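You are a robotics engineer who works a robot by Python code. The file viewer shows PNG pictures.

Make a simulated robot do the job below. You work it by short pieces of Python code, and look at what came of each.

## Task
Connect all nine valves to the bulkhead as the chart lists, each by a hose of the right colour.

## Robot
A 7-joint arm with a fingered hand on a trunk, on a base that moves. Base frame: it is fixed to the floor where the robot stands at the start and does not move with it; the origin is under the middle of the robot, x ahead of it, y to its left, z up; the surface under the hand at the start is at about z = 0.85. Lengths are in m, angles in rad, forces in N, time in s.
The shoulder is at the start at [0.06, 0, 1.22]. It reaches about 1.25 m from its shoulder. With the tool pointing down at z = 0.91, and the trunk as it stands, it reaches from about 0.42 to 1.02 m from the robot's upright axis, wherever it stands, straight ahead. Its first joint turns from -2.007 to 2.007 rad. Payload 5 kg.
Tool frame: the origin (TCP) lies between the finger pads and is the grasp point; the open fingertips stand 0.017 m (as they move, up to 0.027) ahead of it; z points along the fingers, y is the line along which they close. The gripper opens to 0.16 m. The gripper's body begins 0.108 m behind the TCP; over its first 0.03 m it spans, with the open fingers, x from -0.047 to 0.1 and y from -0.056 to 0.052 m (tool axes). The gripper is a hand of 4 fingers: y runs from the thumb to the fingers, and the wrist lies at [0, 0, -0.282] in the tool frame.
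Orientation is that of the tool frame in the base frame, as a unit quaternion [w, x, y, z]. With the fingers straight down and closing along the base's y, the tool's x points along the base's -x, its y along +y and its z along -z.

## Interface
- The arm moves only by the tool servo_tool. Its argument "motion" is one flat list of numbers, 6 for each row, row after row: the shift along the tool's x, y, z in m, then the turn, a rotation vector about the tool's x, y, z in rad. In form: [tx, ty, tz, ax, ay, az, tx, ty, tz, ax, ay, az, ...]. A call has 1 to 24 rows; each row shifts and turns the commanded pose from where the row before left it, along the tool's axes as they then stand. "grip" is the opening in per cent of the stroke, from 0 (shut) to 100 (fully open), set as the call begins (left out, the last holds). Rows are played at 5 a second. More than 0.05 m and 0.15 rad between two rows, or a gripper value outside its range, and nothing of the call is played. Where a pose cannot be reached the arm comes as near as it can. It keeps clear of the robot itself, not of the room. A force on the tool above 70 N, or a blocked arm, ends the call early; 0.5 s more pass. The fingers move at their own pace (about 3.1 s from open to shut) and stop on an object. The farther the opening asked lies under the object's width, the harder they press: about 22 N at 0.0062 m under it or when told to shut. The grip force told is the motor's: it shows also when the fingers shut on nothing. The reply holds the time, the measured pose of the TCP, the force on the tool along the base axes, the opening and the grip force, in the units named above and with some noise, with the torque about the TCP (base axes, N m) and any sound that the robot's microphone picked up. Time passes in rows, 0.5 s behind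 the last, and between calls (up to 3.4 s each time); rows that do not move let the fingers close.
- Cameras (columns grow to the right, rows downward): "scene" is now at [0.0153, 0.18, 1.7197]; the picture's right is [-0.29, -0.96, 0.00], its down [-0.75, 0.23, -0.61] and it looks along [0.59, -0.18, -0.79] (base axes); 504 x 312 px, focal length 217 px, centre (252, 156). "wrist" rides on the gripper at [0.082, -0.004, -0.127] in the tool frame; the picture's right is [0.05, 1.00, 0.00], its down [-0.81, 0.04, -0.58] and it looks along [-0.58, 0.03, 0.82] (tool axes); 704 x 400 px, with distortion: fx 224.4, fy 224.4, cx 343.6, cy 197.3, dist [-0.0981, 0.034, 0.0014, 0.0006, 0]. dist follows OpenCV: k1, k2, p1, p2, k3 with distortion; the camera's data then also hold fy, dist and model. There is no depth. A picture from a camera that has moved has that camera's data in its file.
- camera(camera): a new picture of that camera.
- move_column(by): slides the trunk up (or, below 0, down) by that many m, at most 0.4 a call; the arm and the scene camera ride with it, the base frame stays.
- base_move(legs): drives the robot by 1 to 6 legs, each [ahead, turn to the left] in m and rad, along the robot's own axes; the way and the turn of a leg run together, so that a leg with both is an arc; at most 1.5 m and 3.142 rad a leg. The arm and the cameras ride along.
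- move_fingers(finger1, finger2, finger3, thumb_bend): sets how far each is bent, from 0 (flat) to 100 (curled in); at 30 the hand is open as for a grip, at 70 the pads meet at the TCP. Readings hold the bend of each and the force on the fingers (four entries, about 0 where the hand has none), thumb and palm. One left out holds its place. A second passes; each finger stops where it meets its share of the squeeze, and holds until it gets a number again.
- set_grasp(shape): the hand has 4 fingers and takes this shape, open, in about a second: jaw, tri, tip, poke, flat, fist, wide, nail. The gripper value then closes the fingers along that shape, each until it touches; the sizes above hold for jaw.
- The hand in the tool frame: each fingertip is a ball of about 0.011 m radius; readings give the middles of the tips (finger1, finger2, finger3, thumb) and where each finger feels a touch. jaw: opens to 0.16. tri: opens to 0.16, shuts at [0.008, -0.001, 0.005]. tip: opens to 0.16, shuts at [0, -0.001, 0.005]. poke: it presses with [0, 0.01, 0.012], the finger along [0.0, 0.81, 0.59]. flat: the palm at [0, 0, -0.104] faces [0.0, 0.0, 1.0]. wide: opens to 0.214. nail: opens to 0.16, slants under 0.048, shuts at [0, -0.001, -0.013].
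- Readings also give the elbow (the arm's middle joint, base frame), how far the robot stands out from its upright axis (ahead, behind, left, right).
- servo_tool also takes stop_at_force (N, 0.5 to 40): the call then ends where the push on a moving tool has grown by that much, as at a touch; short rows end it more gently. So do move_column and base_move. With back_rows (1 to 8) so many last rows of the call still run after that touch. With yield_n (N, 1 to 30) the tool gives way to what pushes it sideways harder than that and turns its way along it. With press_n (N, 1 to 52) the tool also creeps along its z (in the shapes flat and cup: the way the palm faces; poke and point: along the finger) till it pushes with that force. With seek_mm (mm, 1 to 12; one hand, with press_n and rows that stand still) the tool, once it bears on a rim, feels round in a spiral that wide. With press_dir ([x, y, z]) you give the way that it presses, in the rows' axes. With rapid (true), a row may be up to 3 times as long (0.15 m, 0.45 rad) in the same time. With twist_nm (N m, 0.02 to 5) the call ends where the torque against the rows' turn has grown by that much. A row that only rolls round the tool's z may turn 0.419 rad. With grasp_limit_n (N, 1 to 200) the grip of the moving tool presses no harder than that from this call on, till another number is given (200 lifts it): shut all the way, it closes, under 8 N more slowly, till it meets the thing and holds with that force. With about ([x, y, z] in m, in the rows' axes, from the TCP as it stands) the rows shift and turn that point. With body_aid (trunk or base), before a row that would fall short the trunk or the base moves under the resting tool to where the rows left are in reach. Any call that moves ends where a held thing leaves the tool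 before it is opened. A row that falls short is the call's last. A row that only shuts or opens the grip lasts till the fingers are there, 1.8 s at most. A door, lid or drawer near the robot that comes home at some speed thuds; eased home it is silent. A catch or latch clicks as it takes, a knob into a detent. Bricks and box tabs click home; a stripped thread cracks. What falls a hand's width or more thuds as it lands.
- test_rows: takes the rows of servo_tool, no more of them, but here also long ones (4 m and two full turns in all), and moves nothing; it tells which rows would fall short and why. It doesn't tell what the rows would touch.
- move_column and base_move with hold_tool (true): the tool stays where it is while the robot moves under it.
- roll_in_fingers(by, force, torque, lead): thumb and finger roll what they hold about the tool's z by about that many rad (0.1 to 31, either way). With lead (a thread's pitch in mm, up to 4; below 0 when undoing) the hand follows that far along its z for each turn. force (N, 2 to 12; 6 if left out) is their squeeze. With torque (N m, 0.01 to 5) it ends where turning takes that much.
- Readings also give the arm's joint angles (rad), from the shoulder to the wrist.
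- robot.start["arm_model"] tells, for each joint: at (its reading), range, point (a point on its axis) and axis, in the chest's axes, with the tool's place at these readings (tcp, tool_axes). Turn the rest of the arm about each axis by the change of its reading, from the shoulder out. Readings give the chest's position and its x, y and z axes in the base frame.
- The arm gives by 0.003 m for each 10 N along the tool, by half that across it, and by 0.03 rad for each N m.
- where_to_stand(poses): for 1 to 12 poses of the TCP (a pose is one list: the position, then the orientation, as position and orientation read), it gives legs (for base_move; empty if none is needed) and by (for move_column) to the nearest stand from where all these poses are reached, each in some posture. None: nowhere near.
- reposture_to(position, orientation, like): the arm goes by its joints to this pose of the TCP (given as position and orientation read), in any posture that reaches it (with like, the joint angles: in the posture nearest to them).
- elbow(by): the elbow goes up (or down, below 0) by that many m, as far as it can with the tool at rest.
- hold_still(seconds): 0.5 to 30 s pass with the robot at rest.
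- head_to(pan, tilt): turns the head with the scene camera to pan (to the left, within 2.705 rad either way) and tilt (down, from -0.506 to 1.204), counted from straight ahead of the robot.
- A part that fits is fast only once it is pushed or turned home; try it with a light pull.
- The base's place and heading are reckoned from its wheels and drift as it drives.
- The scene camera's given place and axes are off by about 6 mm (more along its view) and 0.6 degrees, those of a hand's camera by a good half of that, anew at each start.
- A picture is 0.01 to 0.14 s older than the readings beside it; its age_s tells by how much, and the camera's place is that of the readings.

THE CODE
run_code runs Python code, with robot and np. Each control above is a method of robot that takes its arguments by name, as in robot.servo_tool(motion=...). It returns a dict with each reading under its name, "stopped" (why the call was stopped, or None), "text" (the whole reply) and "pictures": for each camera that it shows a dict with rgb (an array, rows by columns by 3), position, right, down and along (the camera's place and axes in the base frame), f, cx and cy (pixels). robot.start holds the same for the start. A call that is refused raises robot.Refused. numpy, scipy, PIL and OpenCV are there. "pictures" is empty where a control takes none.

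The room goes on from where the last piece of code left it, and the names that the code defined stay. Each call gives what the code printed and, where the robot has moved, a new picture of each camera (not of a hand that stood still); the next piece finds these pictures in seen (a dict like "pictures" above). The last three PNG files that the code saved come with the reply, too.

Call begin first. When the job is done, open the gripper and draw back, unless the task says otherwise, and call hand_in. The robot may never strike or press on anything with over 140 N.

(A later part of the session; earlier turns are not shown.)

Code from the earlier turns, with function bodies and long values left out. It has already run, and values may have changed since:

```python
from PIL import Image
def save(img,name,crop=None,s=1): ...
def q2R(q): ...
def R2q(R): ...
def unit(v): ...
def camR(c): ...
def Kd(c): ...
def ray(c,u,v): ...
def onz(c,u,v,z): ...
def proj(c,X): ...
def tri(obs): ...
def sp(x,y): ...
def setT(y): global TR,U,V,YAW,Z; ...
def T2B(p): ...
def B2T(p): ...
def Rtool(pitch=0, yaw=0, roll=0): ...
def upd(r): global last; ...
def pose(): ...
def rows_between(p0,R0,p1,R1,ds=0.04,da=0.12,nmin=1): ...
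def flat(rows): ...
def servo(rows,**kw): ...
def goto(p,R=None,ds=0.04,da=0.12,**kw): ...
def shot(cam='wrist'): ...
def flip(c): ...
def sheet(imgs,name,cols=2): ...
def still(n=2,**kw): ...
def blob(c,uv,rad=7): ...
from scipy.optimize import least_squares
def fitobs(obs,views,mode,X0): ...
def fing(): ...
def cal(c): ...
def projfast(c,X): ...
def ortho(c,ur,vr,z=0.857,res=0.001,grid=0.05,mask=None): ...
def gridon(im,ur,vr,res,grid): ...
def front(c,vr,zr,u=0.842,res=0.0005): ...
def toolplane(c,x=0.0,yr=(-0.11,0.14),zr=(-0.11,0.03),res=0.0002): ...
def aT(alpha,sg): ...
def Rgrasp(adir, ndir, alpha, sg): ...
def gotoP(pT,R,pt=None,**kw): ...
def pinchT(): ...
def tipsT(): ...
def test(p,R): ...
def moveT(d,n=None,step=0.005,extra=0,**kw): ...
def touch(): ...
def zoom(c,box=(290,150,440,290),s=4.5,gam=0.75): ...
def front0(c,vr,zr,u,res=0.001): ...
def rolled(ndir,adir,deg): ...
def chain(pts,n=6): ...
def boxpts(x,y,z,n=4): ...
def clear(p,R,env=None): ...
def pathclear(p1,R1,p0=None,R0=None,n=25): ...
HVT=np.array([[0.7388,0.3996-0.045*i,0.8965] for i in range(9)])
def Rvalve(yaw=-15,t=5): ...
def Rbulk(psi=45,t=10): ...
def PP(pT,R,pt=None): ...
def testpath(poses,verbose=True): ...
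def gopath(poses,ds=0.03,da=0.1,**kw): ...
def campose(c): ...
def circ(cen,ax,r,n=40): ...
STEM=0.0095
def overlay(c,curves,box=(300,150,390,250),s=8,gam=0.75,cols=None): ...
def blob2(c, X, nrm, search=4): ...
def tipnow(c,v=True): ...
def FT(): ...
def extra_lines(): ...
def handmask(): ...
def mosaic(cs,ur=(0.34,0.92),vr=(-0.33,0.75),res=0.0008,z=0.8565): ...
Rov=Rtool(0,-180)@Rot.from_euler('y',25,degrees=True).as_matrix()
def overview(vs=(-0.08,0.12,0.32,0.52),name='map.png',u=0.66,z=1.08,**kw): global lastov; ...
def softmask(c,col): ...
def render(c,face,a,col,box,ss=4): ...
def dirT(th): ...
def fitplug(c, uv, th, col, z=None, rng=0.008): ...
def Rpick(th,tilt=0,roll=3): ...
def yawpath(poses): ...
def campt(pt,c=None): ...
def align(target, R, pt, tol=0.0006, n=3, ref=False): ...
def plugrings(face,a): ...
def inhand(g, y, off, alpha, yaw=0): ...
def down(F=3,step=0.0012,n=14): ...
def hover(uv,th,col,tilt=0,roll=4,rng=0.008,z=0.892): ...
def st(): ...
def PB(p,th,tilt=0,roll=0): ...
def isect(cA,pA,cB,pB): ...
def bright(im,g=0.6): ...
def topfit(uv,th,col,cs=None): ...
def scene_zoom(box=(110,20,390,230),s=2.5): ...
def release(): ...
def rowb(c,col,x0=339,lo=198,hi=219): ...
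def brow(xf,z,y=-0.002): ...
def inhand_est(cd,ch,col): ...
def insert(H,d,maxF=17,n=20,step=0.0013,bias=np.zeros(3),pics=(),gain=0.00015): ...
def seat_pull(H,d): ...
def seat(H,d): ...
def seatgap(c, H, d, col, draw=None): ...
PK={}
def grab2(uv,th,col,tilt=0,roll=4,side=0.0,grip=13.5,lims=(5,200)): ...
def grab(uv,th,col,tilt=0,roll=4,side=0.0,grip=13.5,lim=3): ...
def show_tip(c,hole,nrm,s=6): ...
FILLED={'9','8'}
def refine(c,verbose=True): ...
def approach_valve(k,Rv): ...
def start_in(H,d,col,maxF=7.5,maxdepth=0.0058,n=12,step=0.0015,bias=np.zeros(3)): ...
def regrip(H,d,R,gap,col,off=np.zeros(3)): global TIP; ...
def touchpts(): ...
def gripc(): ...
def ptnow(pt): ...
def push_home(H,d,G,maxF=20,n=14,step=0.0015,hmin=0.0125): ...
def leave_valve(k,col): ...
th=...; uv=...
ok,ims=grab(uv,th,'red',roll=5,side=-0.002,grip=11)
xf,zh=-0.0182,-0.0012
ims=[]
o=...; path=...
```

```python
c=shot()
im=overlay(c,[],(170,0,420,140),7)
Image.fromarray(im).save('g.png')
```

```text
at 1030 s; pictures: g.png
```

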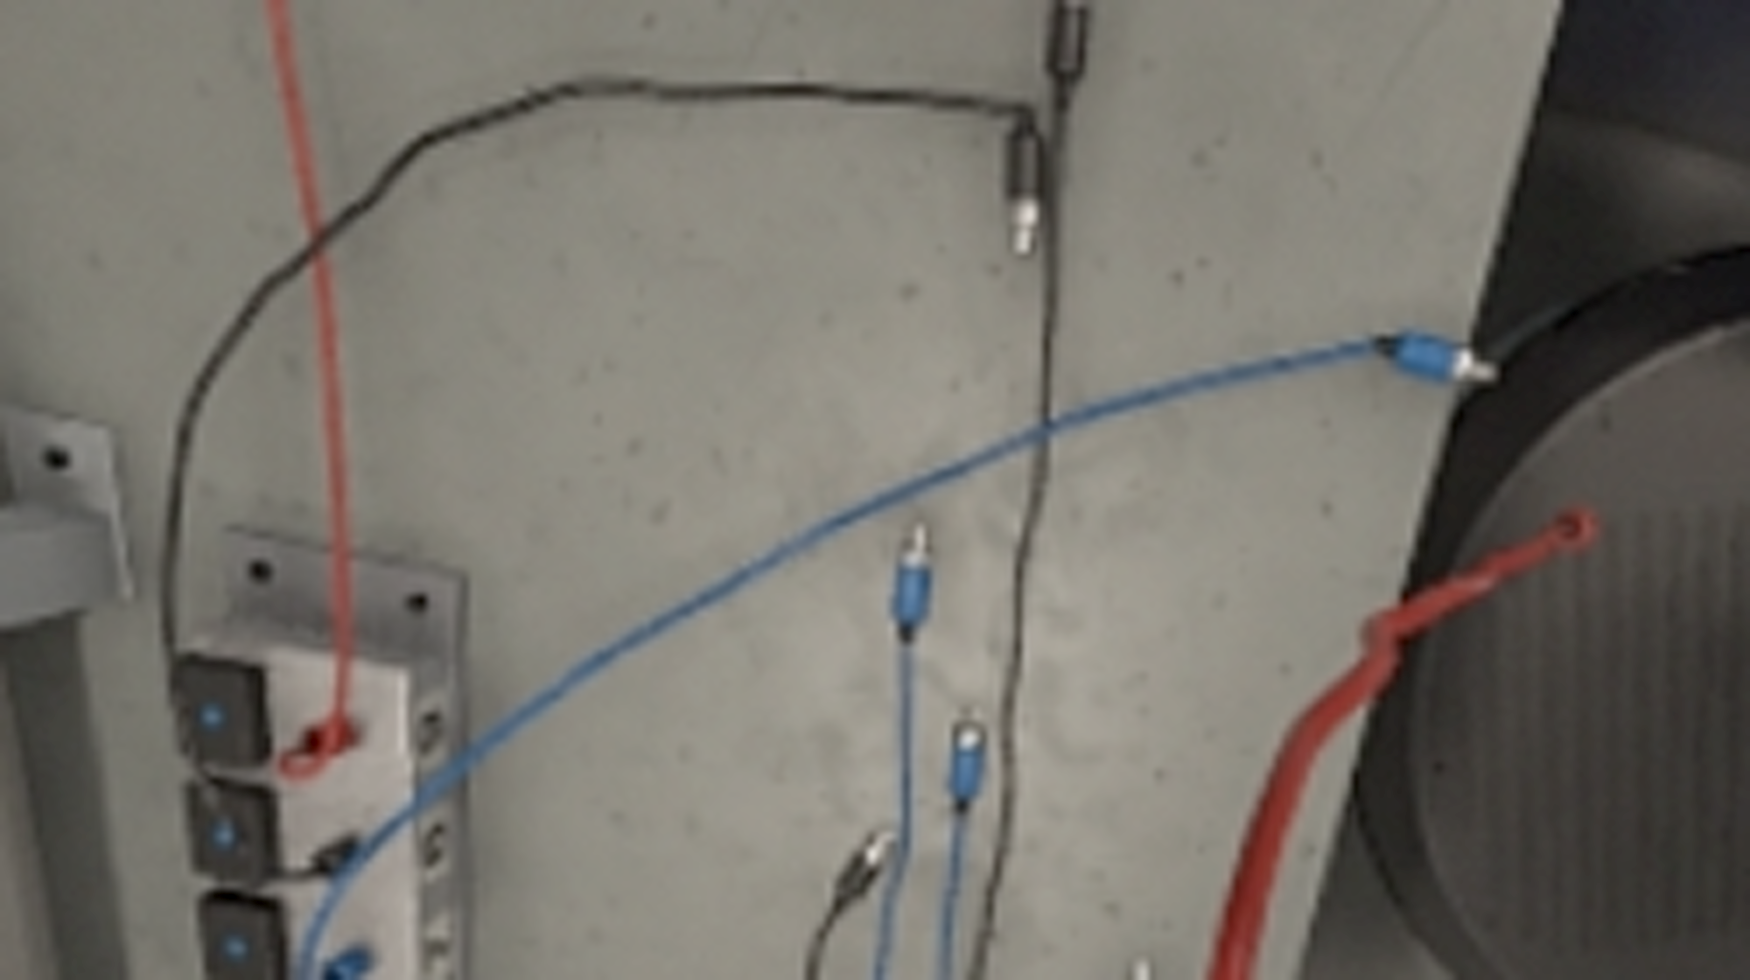

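```python
def rayz(c,px,z):
    c=cal(c)
    f=lambda x:(projfast(c,T2B([x[0],x[1],z]))-np.array(px))
    s=least_squares(f,[0.5,0.0]); return s.x.round(3)
print('7 plug',rayz(c,(170+1430/7,358/7),0.8565),'B1',rayz(c,(170+912/7,595/7),0.8565),'B2',rayz(c,(170+967/7,770/7),0.8565),'K1',rayz(c,(170+1023/7,165/7),0.8565),'K3',rayz(c,(170+1068/7,40/7),0.8565))
path=[PB((0.425,-0.05,1.41),100,0,0),PB((0.41,0.02,1.41),100,0,0)]
o,cl=testpath(path)
if o:
    gopath(path,ds=0.006); upd(robot.hold_still(seconds=6))
    ims=[]
    for i in range(6):
        c=shot(); ims.append(overlay(c,[],(250,0,450,180),3))
    sheet(ims,'g.png',cols=3)
```

```text
7 plug [ 0.374 -0.158] B1 [ 0.541 -0.039] B2 [0.511 0.021] K1 [ 0.523 -0.183] K3 [ 0.514 -0.219]
every row is in reach [(0.3296, 'cam', 'fence', np.float64(0.0)), (0.3449, 'cam', 'fence', np.float64(0.0))]
at 1044 s; pictures: scene, wrist, g.png
```

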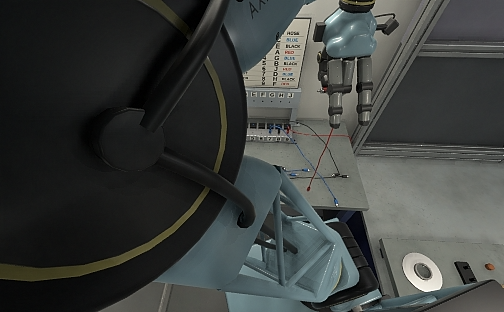

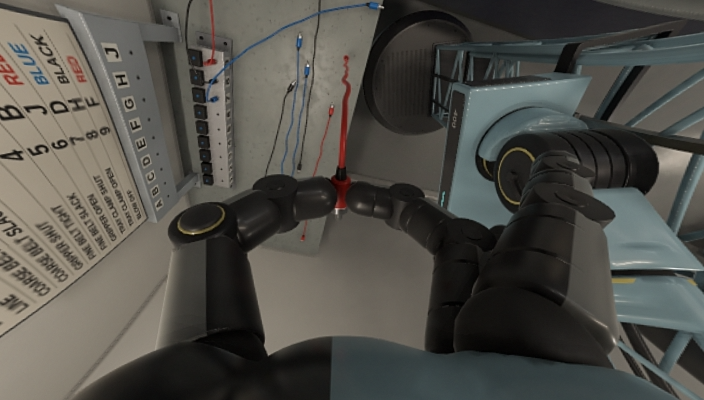

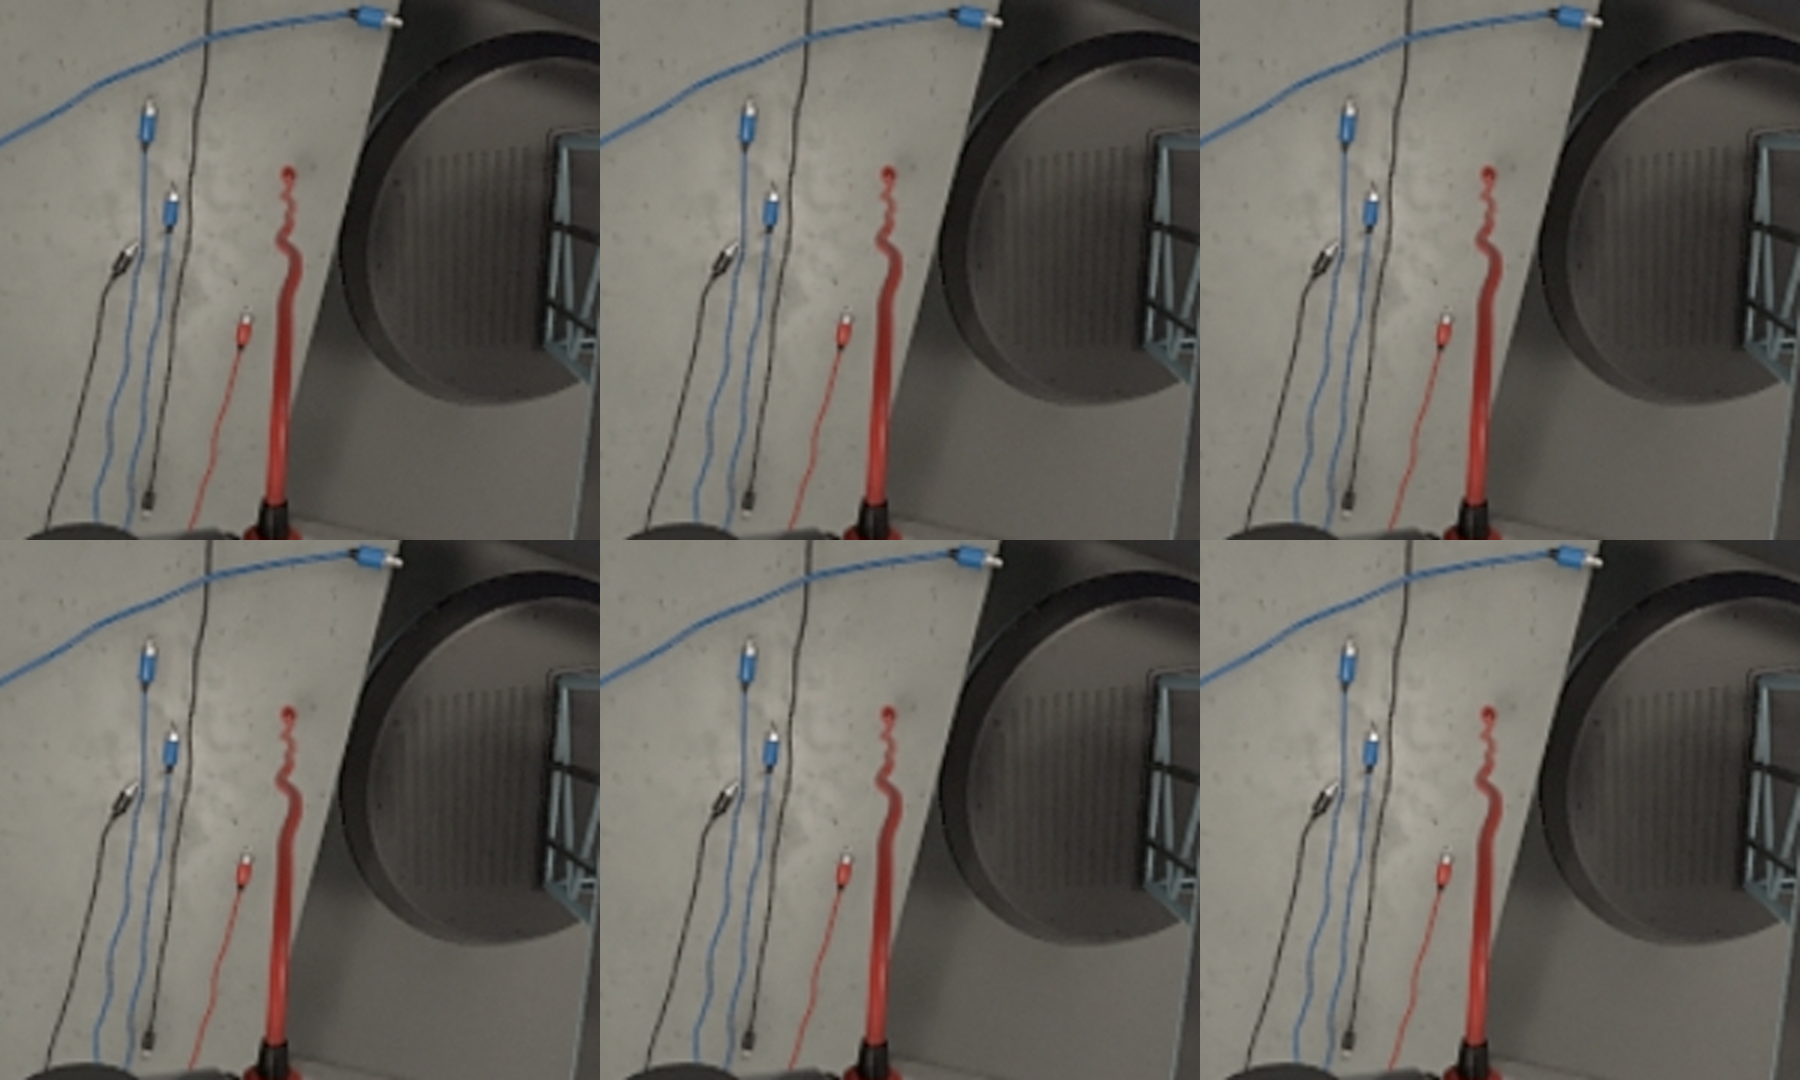

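```python
cs=shot('scene')
def tri(cw,pw,cs,ps):
    f=lambda x:np.r_[projfast(cal(cw),T2B(x))-np.array(pw),projfast(cs,T2B(x))-np.array(ps)]
    s=least_squares(f,[0.5,0.0,0.9]); return s.x.round(3),s.fun.round(1)
try: print(tri(c,(346,58),cs,(308,189)))
except Exception as e: print('err',e, rayz(c,(346,58),0.89))
path=[PB((0.405,-0.03,1.40),100,0,0)]
gopath(path,ds=0.004); upd(robot.hold_still(seconds=3))
ims=[overlay(shot(),[],(230,0,430,180),3)]
path=[PB((0.405,-0.03,1.37),100,0,0),PB((0.42,-0.02,1.345),100,0,0),PB((0.47,0.01,1.29),103,5,0)]
o,cl=testpath(path)
if o:
    gopath(path,ds=0.008); ims.append(overlay(shot(),[],(230,0,430,180),3))
ims.append(scene_zoom((230,100,370,220),4.3))
sheet(ims,'g.png',cols=3)
```

```text
(array([ 0.419, -0.037,  0.908]), array([-0.1,  0.1,  0.1,  0.1]))
every row is in reach [(0.3701, 'cam', 'fence', np.float64(0.0)), (0.3614, 'th', 'chart', np.float64(1.0)), (0.3108, 'th', 'chart', np.float64(1.0))]
at 1055 s; pictures: scene, wrist, g.png
```

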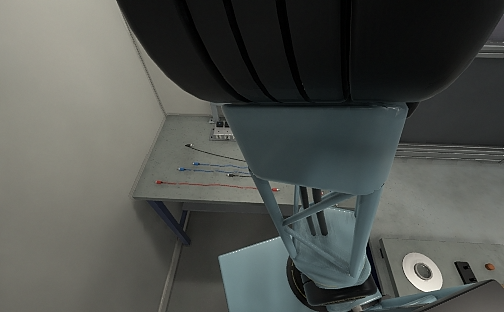

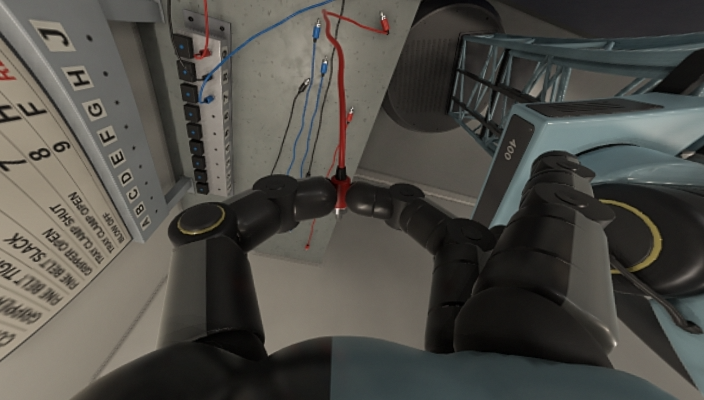

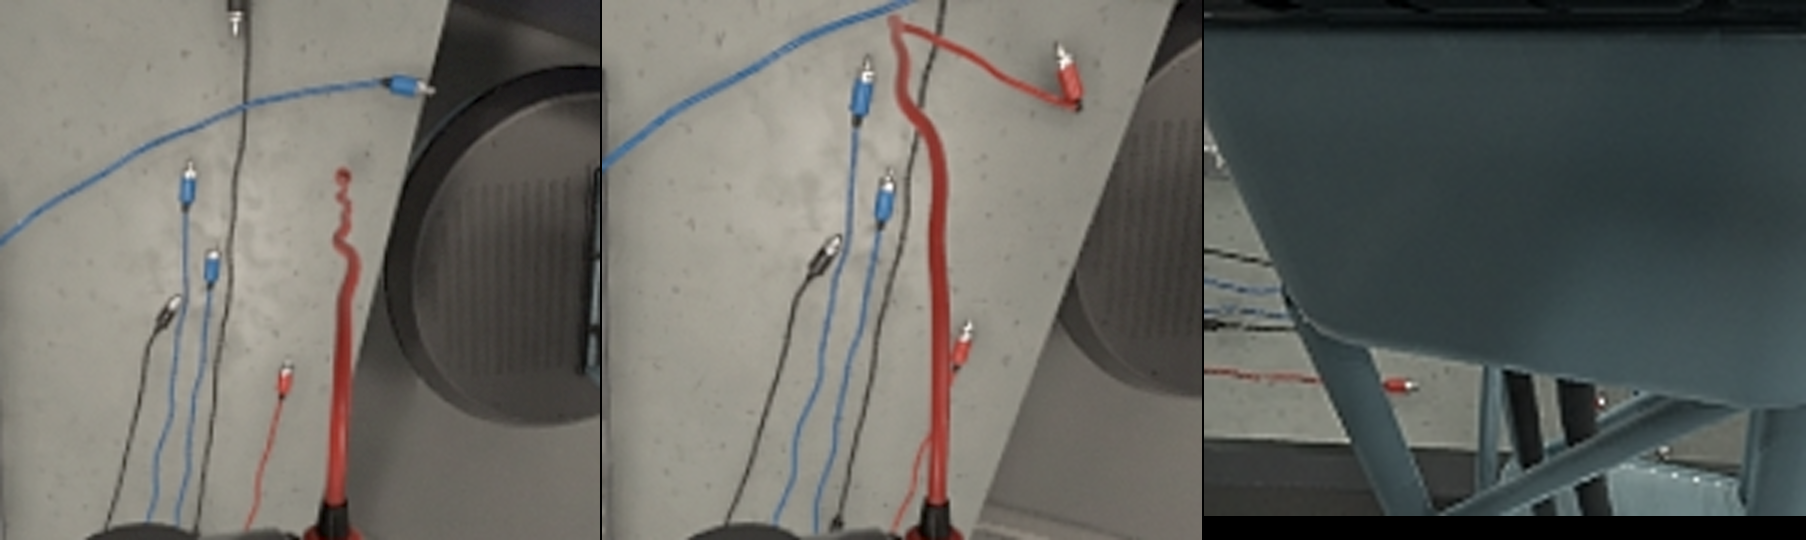

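```python
k=6; H=HVT[k-1]; Rv=Rvalve(-19,4)
path=[PB((0.55,0.06,1.18),108,20,0),PB((0.62,0.15,1.07),115,38,0),PP((0.70,H[1]+0.03,1.0),Rv)]
o,cl=testpath(path)
if o and cl[0]>0.01:
    gopath(path,ds=0.015,da=0.08); st(); print(extra_lines())
    c=shot(); print('rowb',rowb(c,'red'))
    c=approach_valve(k,Rv)
    if c is not None: sheet(show_tip(c,H,Z)+[scene_zoom((200,100,350,230),4)],'g.png',cols=3)
```

```text
every row is in reach [(0.226, 'wrist', 'chart', np.float64(1.0)), (0.1121, 'wrist', 'chart', np.float64(1.0)), (0.0921, 'th', 'manif', np.float64(1.0))]
T pos [0.7021 0.2004 0.9966] z [ 0.95 -0.32 -0.07] x [ 0.07 -0.02  1.  ] F [0.3 0.  0.1] w 0.1279 gf 18.3 q [-0.85  1.11 -0.63  2.22  1.09 -1.02  1.89] elb [0.25 0.44 1.41]
[]
rowb 207.56369459883663
every row is in reach [(0.0526, 'f3', 'manif', np.float64(1.0)), (0.0261, 'f3', 'manif', np.float64(1.0)), (0.0238, 'th', 'manif', np.float64(1.0))]
[-1.  -0.2 -0.4] []
[-0.0006 -0.      0.0012] [-0.2  0.2  0. ]
refine 3EFGHJ res 0.11 d [-0.0008 -0.0008 -0.0004] [ 0.0016  0.0019 -0.0023]
[0.0006 0.     0.0028]
at 1075 s; pictures: scene, wrist, g.png
```

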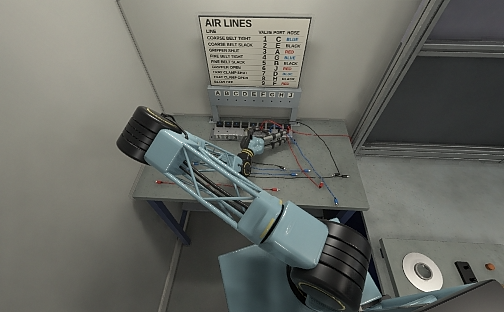

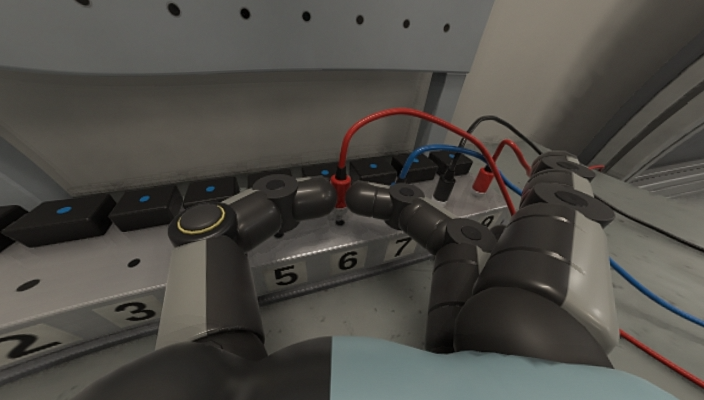

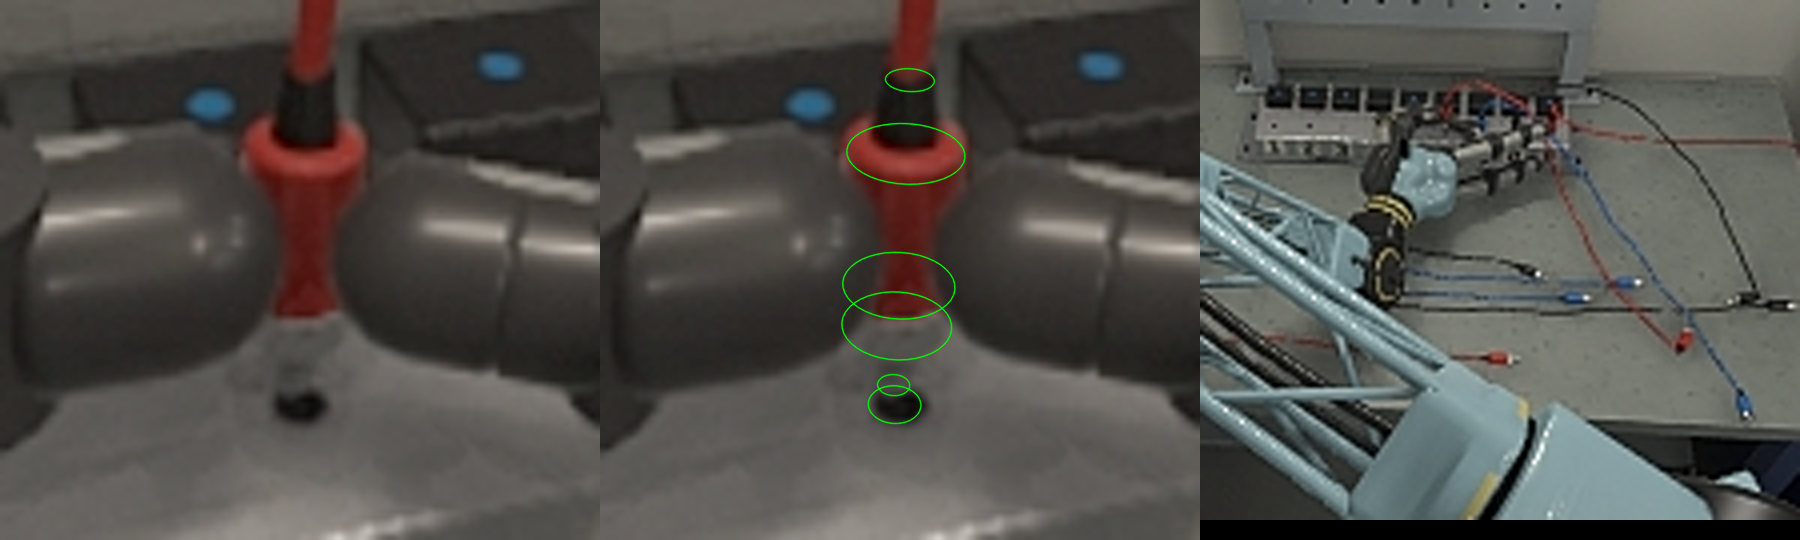

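```python
c,depth,slip=start_in(H,(0,0,-1),'red')
print(depth,slip); sheet(show_tip(c,H,Z),'g.png',cols=2)
```

```text
0 [0.6 0.3 1.5] [0.3 0.2 0.5] 0.0 []
1 [ 0.7 -0.5  0.5] [ 0.2  0.2 -0.1] 0.1 []
2 [ 0.8  0.1 -1.5] [-0.  -0.4  0.2] 0.0 []
3 [ 0.7  0.2 -2.4] [ 0.1 -0.3  0.4] 0.0 []
4 [ 0.8 -0.1 -2.8] [-0.1 -1.   2.9] 0.0 []
5 [ 0.8 -0.6 -4.4] [-0.3 -1.8  4.7] -0.9 []
6 [ 0.5 -0.6 -5.5] [ 1.3 -0.6  5.8] -1.0 []
7 [ 0.4 -1.  -5.8] [-0.4 -1.1  8. ] -1.0 []
0.005796980881595859 -1.016695868986119
at 1081 s; pictures: scene, wrist, g.png
```

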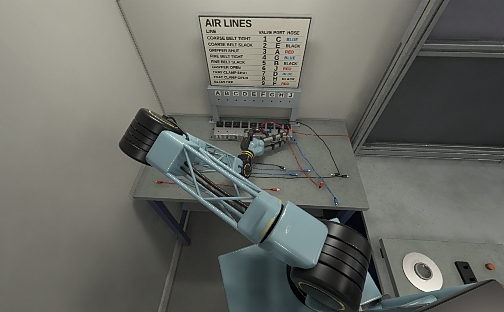

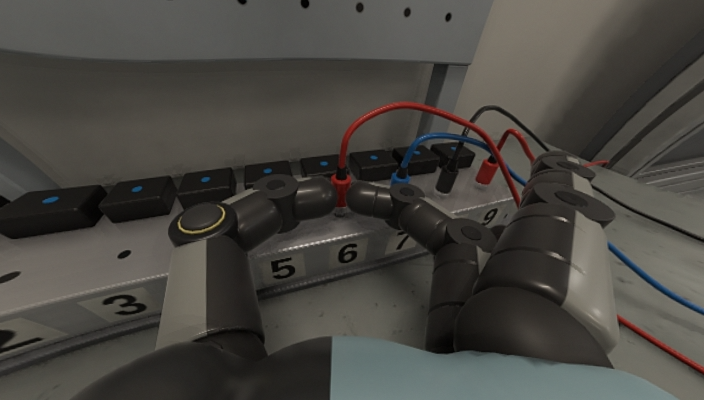

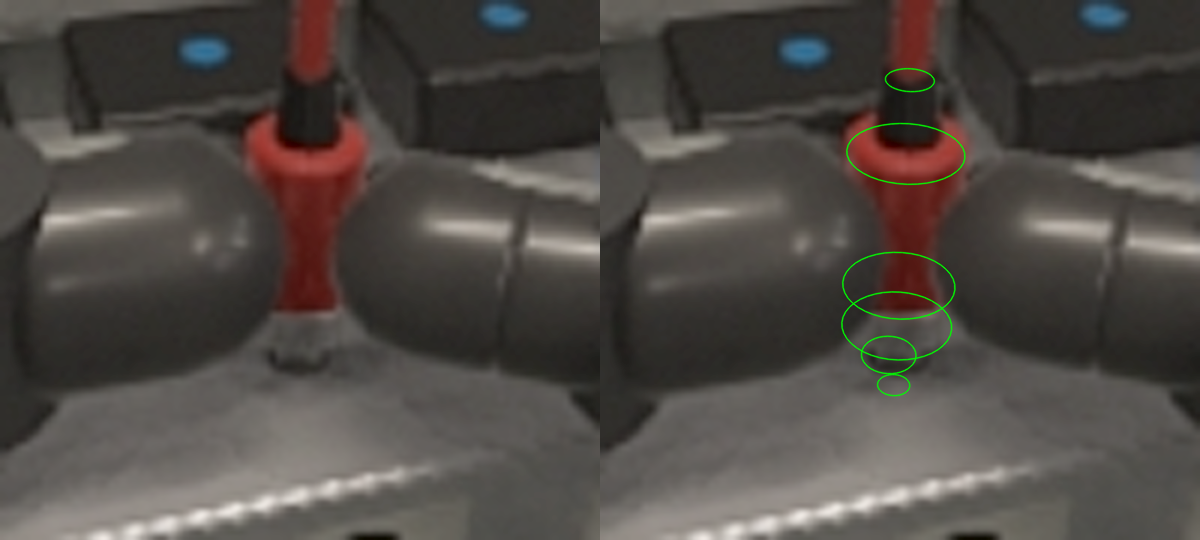

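```python
still(6,grip=14); print('open',FT(),extra_lines()); c=shot(); g=seatgap(c,H,(0,0,-1),'red'); print('gap',g)
ims=[overlay(c,[],(290,145,390,245),5)]
if 0.003<g<0.009:
    ims+=regrip(H,(0,0,-1),Rvalve(-22,5),g-0.001,'red')
    G=gripc(); print('G',G,'over axis',((ptnow(G)-H)*1000).round(1))
sheet(ims,'g.png',cols=3)
```

```text
open [ 0.  -0.2  1.5] []
gap 0.006574998511751714
at [ 0.0003  0.0004 -0.0003] [-0.   0.3  0.8] []
[0.1, 17.5, 0.0, 0.0, 17.5, 0.0] [-0.5  0.5  0.6]
    touch: [-, [0.0003, 0.0033, -0.0113], -, [0.0006, -0.0073, -0.0099]]
TIP [-0.028  -0.0026 -0.0088]
G [ 0.0004 -0.002  -0.0106] over axis [ 0.4 -0.9 24.6]
at 1088 s; pictures: scene, wrist, g.png
```

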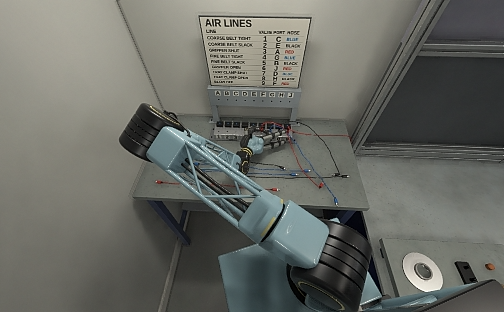

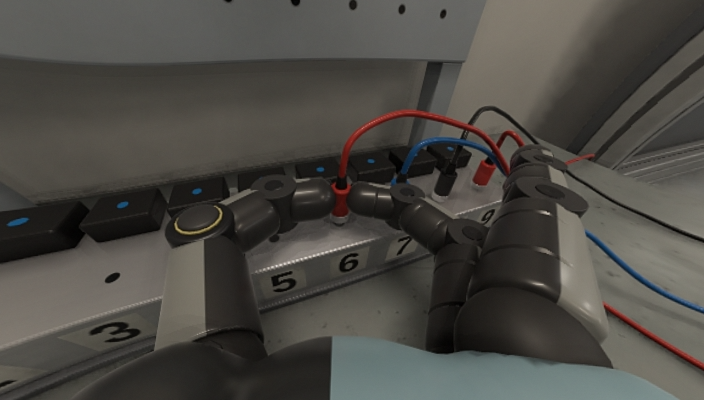

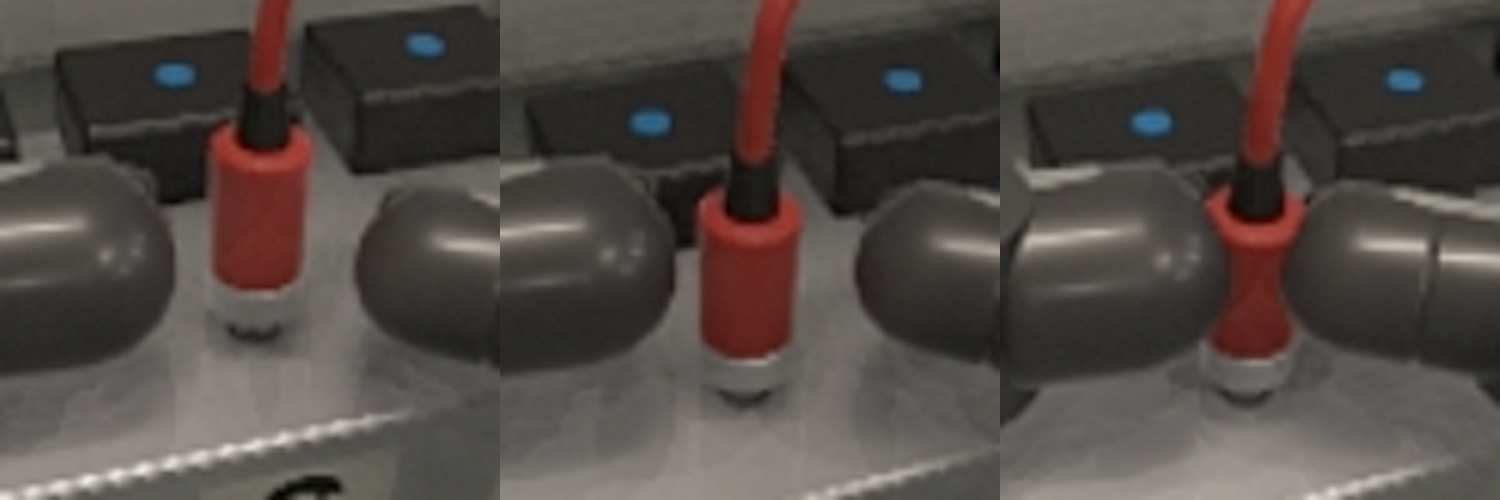

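```python
sn=push_home(H,(0,0,-1),G)
print(sn)
ims=[overlay(shot(),[],(290,135,390,235),5)]
if sn:
    ims+=leave_valve(k,'red')[:2]
    FILLED.add('6')
sheet(ims,'g.png',cols=3)
```

```text
0 [ 0.5 -0.8 24.4] [0.1 0.5 2.7] [0.1, 17.6, 0.1, 17.0, 0.0] []
1 [-0.3 -0.9 24.2] [0.3 0.3 6.2] [0.0, 17.0, 0.0, 16.6, 0.0] []
2 [-0.1 -0.5 22.9] [-0.2  0.2  9.4] [0.1, 17.4, 0.0, 16.8, 0.0] []
3 [-0.2 -0.1 22.4] [-0.9 -0.6 11.3] [0.0, 18.0, 0.0, 16.8, 0.1] []
4 [ 1.1  0.4 20.1] [-1.6 -1.2  9.5] [0.0, 19.0, 0.0, 16.4, 0.0] []
5 [-0.3 -0.1 18.7] [-0.9 -0.3  8.7] [0.1, 18.1, 0.0, 17.1, 0.0] ['heard: snap']
6 [-0.  -0.1 18.4] [-2.5  0.  14.6] [0.1, 19.0, 0.0, 17.9, 0.0] []
True
open [-0.8  0.1  2.7] []
gap 0.001197635064700467 [ 0.5  0.4 -0.5] []
[ 0.5  0.4 -0.5] []
at 1099 s; pictures: scene, wrist, g.png
```

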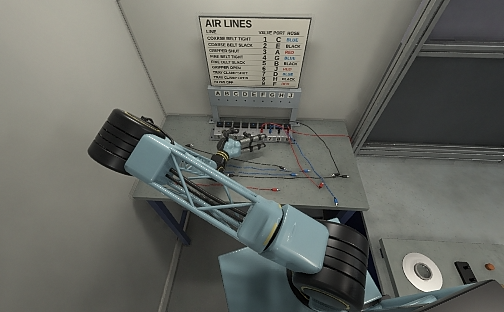

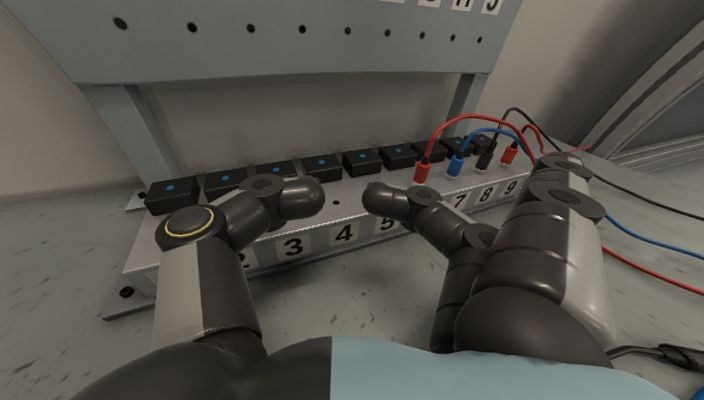

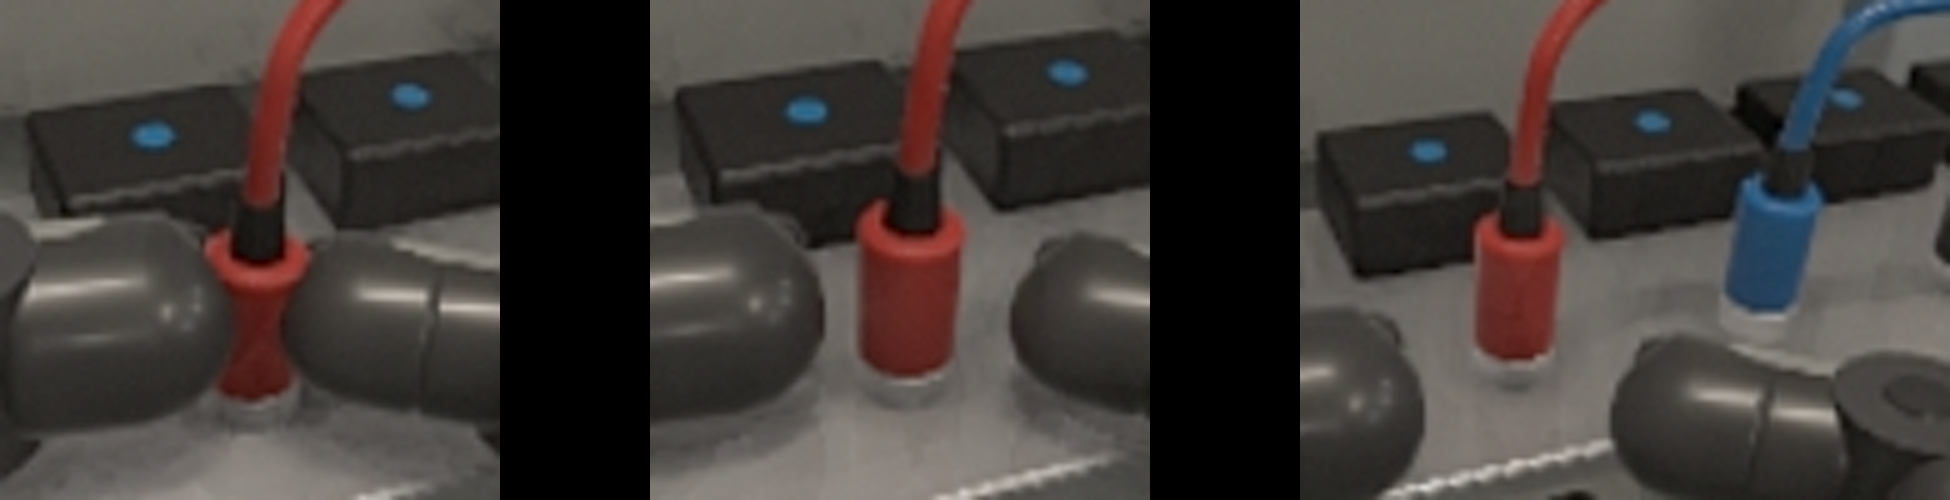

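```python
moveT((-0.04,0.02,0.10),step=0.025)
o,cl=testpath([PP((0.66,0.42,1.08),Rov)])
if o:
    overview(vs=(0.42,0.17,-0.08))
```

```text
every row is in reach [(0.1375, 'th', 'manif', np.float64(0.0))]
at 1107 s; pictures: scene, wrist, map.png
```

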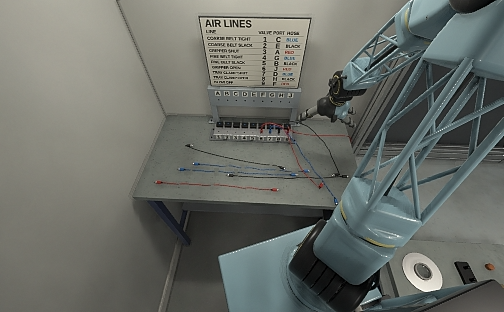

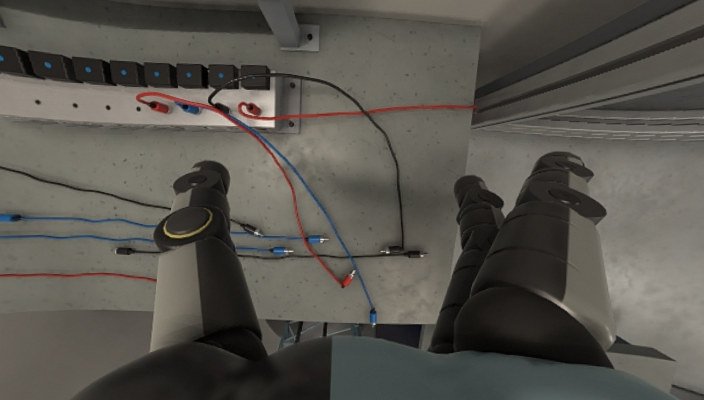

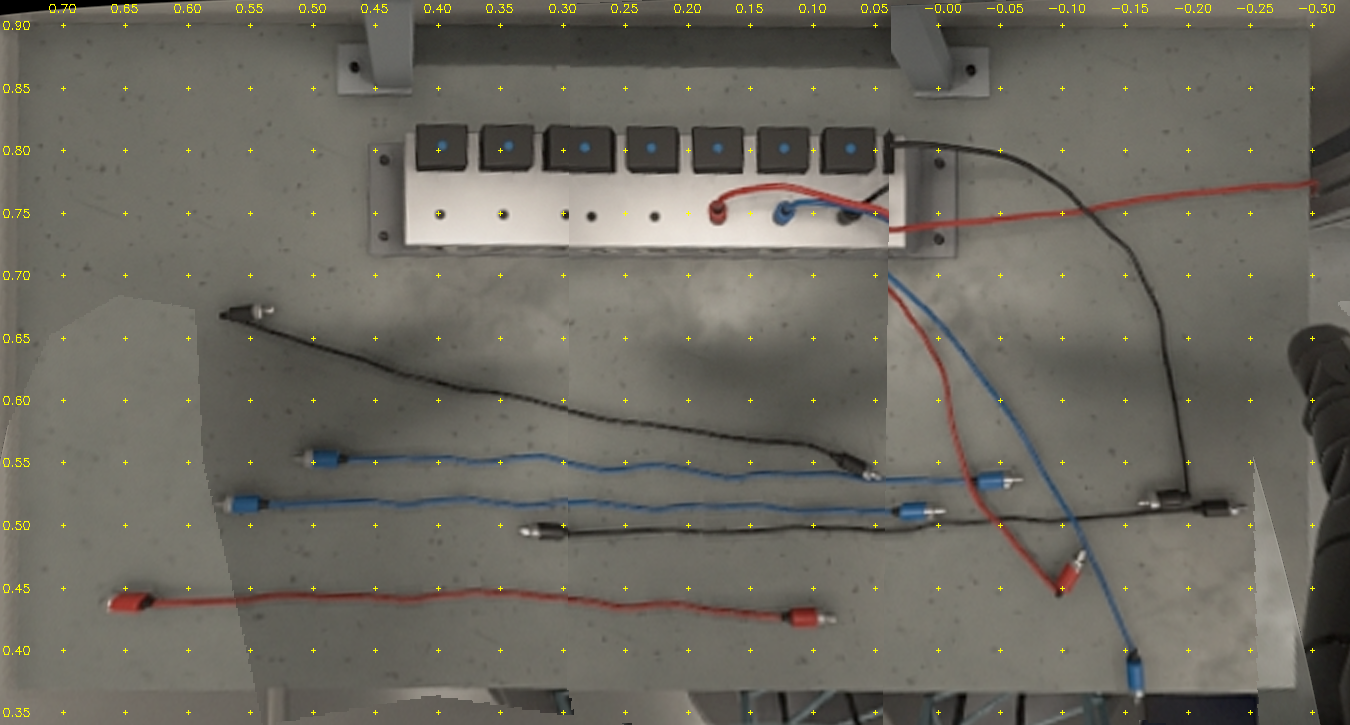

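```python
r=topfit((0.496,0.313),90,'black'); uv,th=r[0],r[1]
path=[PP((0.62,0.2,1.08),Rov),PB((uv[0],uv[1],0.97),th,0,4)]
o,cl=testpath(path)
if o:
    gopath(path,ds=0.04,da=0.12,grip=15)
    uv,th,q,ims0=hover(uv,th,'black',0,4)
    st()
    if q>0.85:
        ok,ims=grab(uv,th,'black',roll=4,side=0.001,grip=12)
        print(ok); sheet(ims,'g.png',cols=4)
        if ok: print(inhand_est(PK['down'],PK['held'],'black'))
    else: sheet(ims0,'g.png')
```

```text
topfit [0.4951 0.3081] 89.7 0.68
every row is in reach [(0.144, 'f1', 'fence', np.float64(0.0)), (0.1077, 'th', 'table', np.float64(1.0))]
fit [0.4936 0.3082] 88.9 0.69
T pos [0.4891 0.3087 0.8793] z [-0.07  0.   -1.  ] x [-0. -1. -0.] F [-0.1 -0.  -0.2] w 0.0238 gf 0.2 q [ 0.22  0.75  0.51  2.13  2.45 -0.48  1.18] elb [0.42 0.09 1.56]
at 1113 s; pictures: scene, wrist, g.png
```

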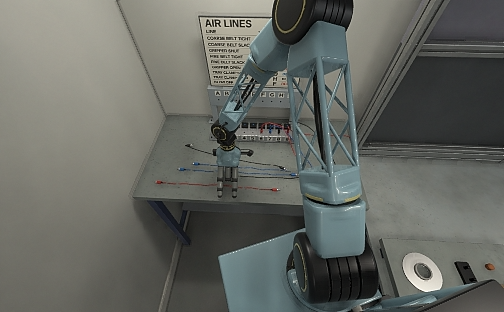

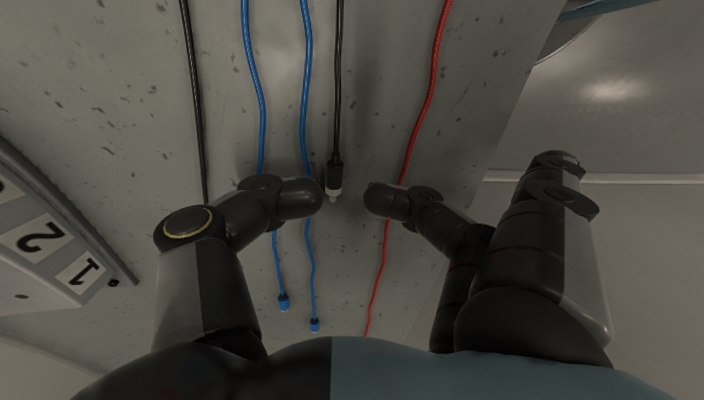

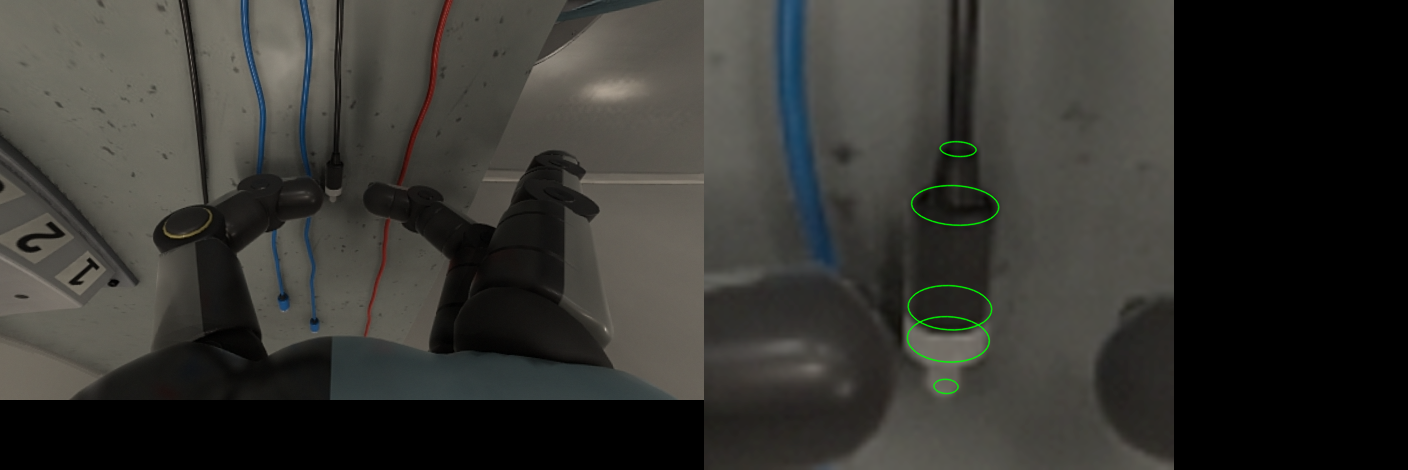

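```python
ok,ims=grab(uv,th,'black',roll=4,side=0.0,grip=12)
print(ok); sheet(ims,'g.png',cols=4)
if ok: print(inhand_est(PK['down'],PK['held'],'black'))
```

```text
down [0.4935 0.308  0.8649] [ 0.8 -0.7  2.5] 210.1
shut [0.0, 3.1, 0.0, 0.0, 2.8, 0.1] [ 0.8 -0.1  3.3] 210.0
    touch: [-, [-0.0014, 0.003, -0.0071], -, [0.0003, -0.0065, -0.0067]]
held [0.0, 19.4, 0.0, 0.0, 19.5, 0.0] 209.7
    touch: [-, [0.0001, 0.0041, -0.0035], -, [-0.0002, -0.0064, -0.0028]]
True
rows 210.0 209.7 z0 -0.0043 face x -0.0177 z held -0.004
(-0.017748800732530764, -0.004015606883134765)
at 1127 s; pictures: scene, wrist, g.png
```

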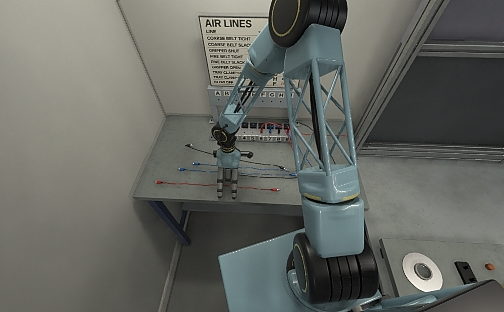

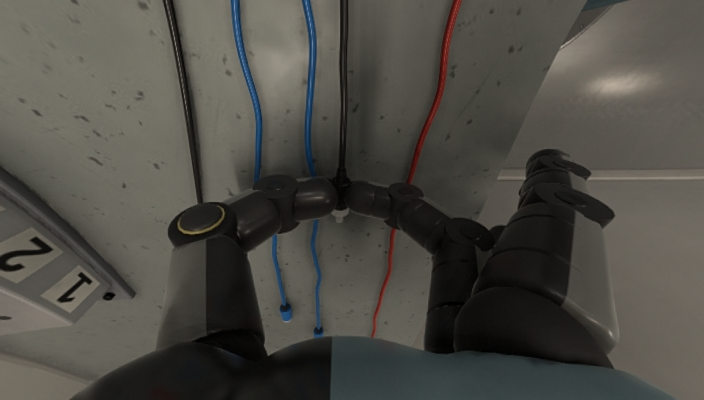

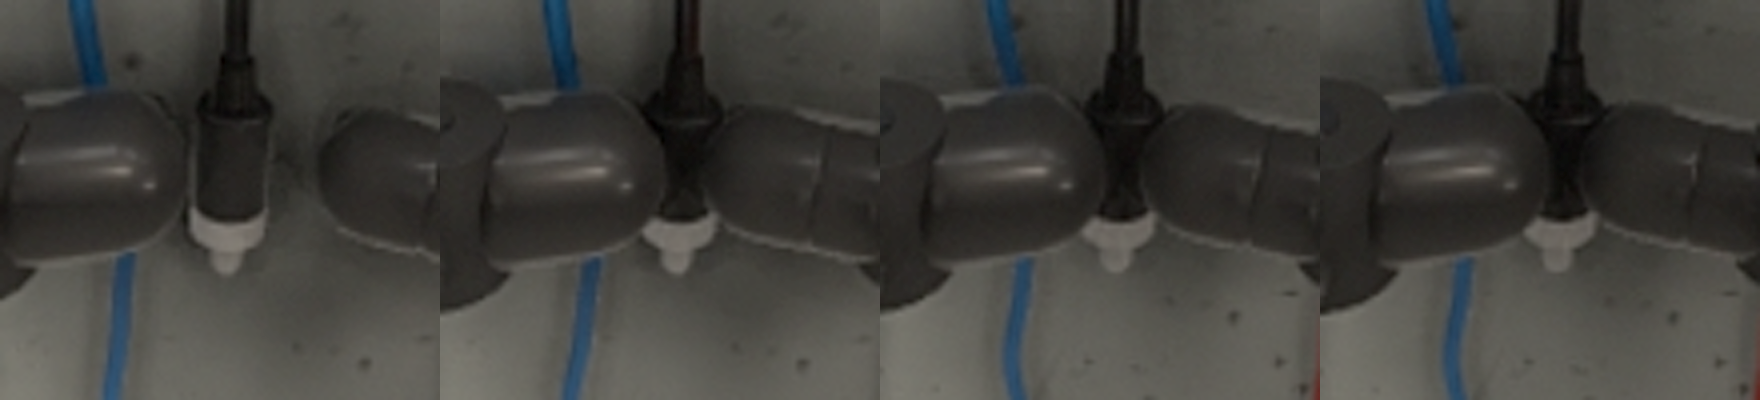

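```python
xf,zh=-0.0177,-0.004
TIP=np.array([xf-STEM,-0.0015,zh]); aP=np.array([-1.,0,0])
path=[PB((0.485,0.33,0.92),90,0,4),PB((0.47,0.40,0.94),90,0,4),PB((0.47,0.30,1.10),95,0,0),PB((0.48,0.12,1.24),98,0,0)]
o,cl=testpath(path); ims=[]
if o:
    gopath(path[:2],ds=0.012); ims.append(scene_zoom((230,110,370,220),4.5))
    gopath(path[2:],ds=0.02); st(); print(extra_lines()); ims.append(scene_zoom((230,110,370,220),4.5))
    path=[PB((0.48,0.0,1.30),98,0,0)]
    gopath(path,ds=0.015); ims.append(scene_zoom((230,110,370,220),4.5))
    sheet(ims,'g.png',cols=3)
```

```text
every row is in reach [(0.0155, 'th', 'table', np.float64(0.0)), (0.0577, 'th', 'table', np.float64(0.0)), (0.0777, 'th', 'table', np.float64(0.0)), (0.2387, 'f2', 'table', np.float64(0.0))]
T pos [0.4791 0.1171 1.2269] z [ 0.   -0.01 -1.  ] x [ 0.15 -0.99  0.01] F [-0.1  0.7  1.3] w 0.1273 gf 20.8 q [ 1.58  0.58  1.84  2.18  2.53 -1.2   0.76] elb [ 0.18 -0.21  1.64]
[]
at 1139 s; pictures: scene, wrist, g.png
```

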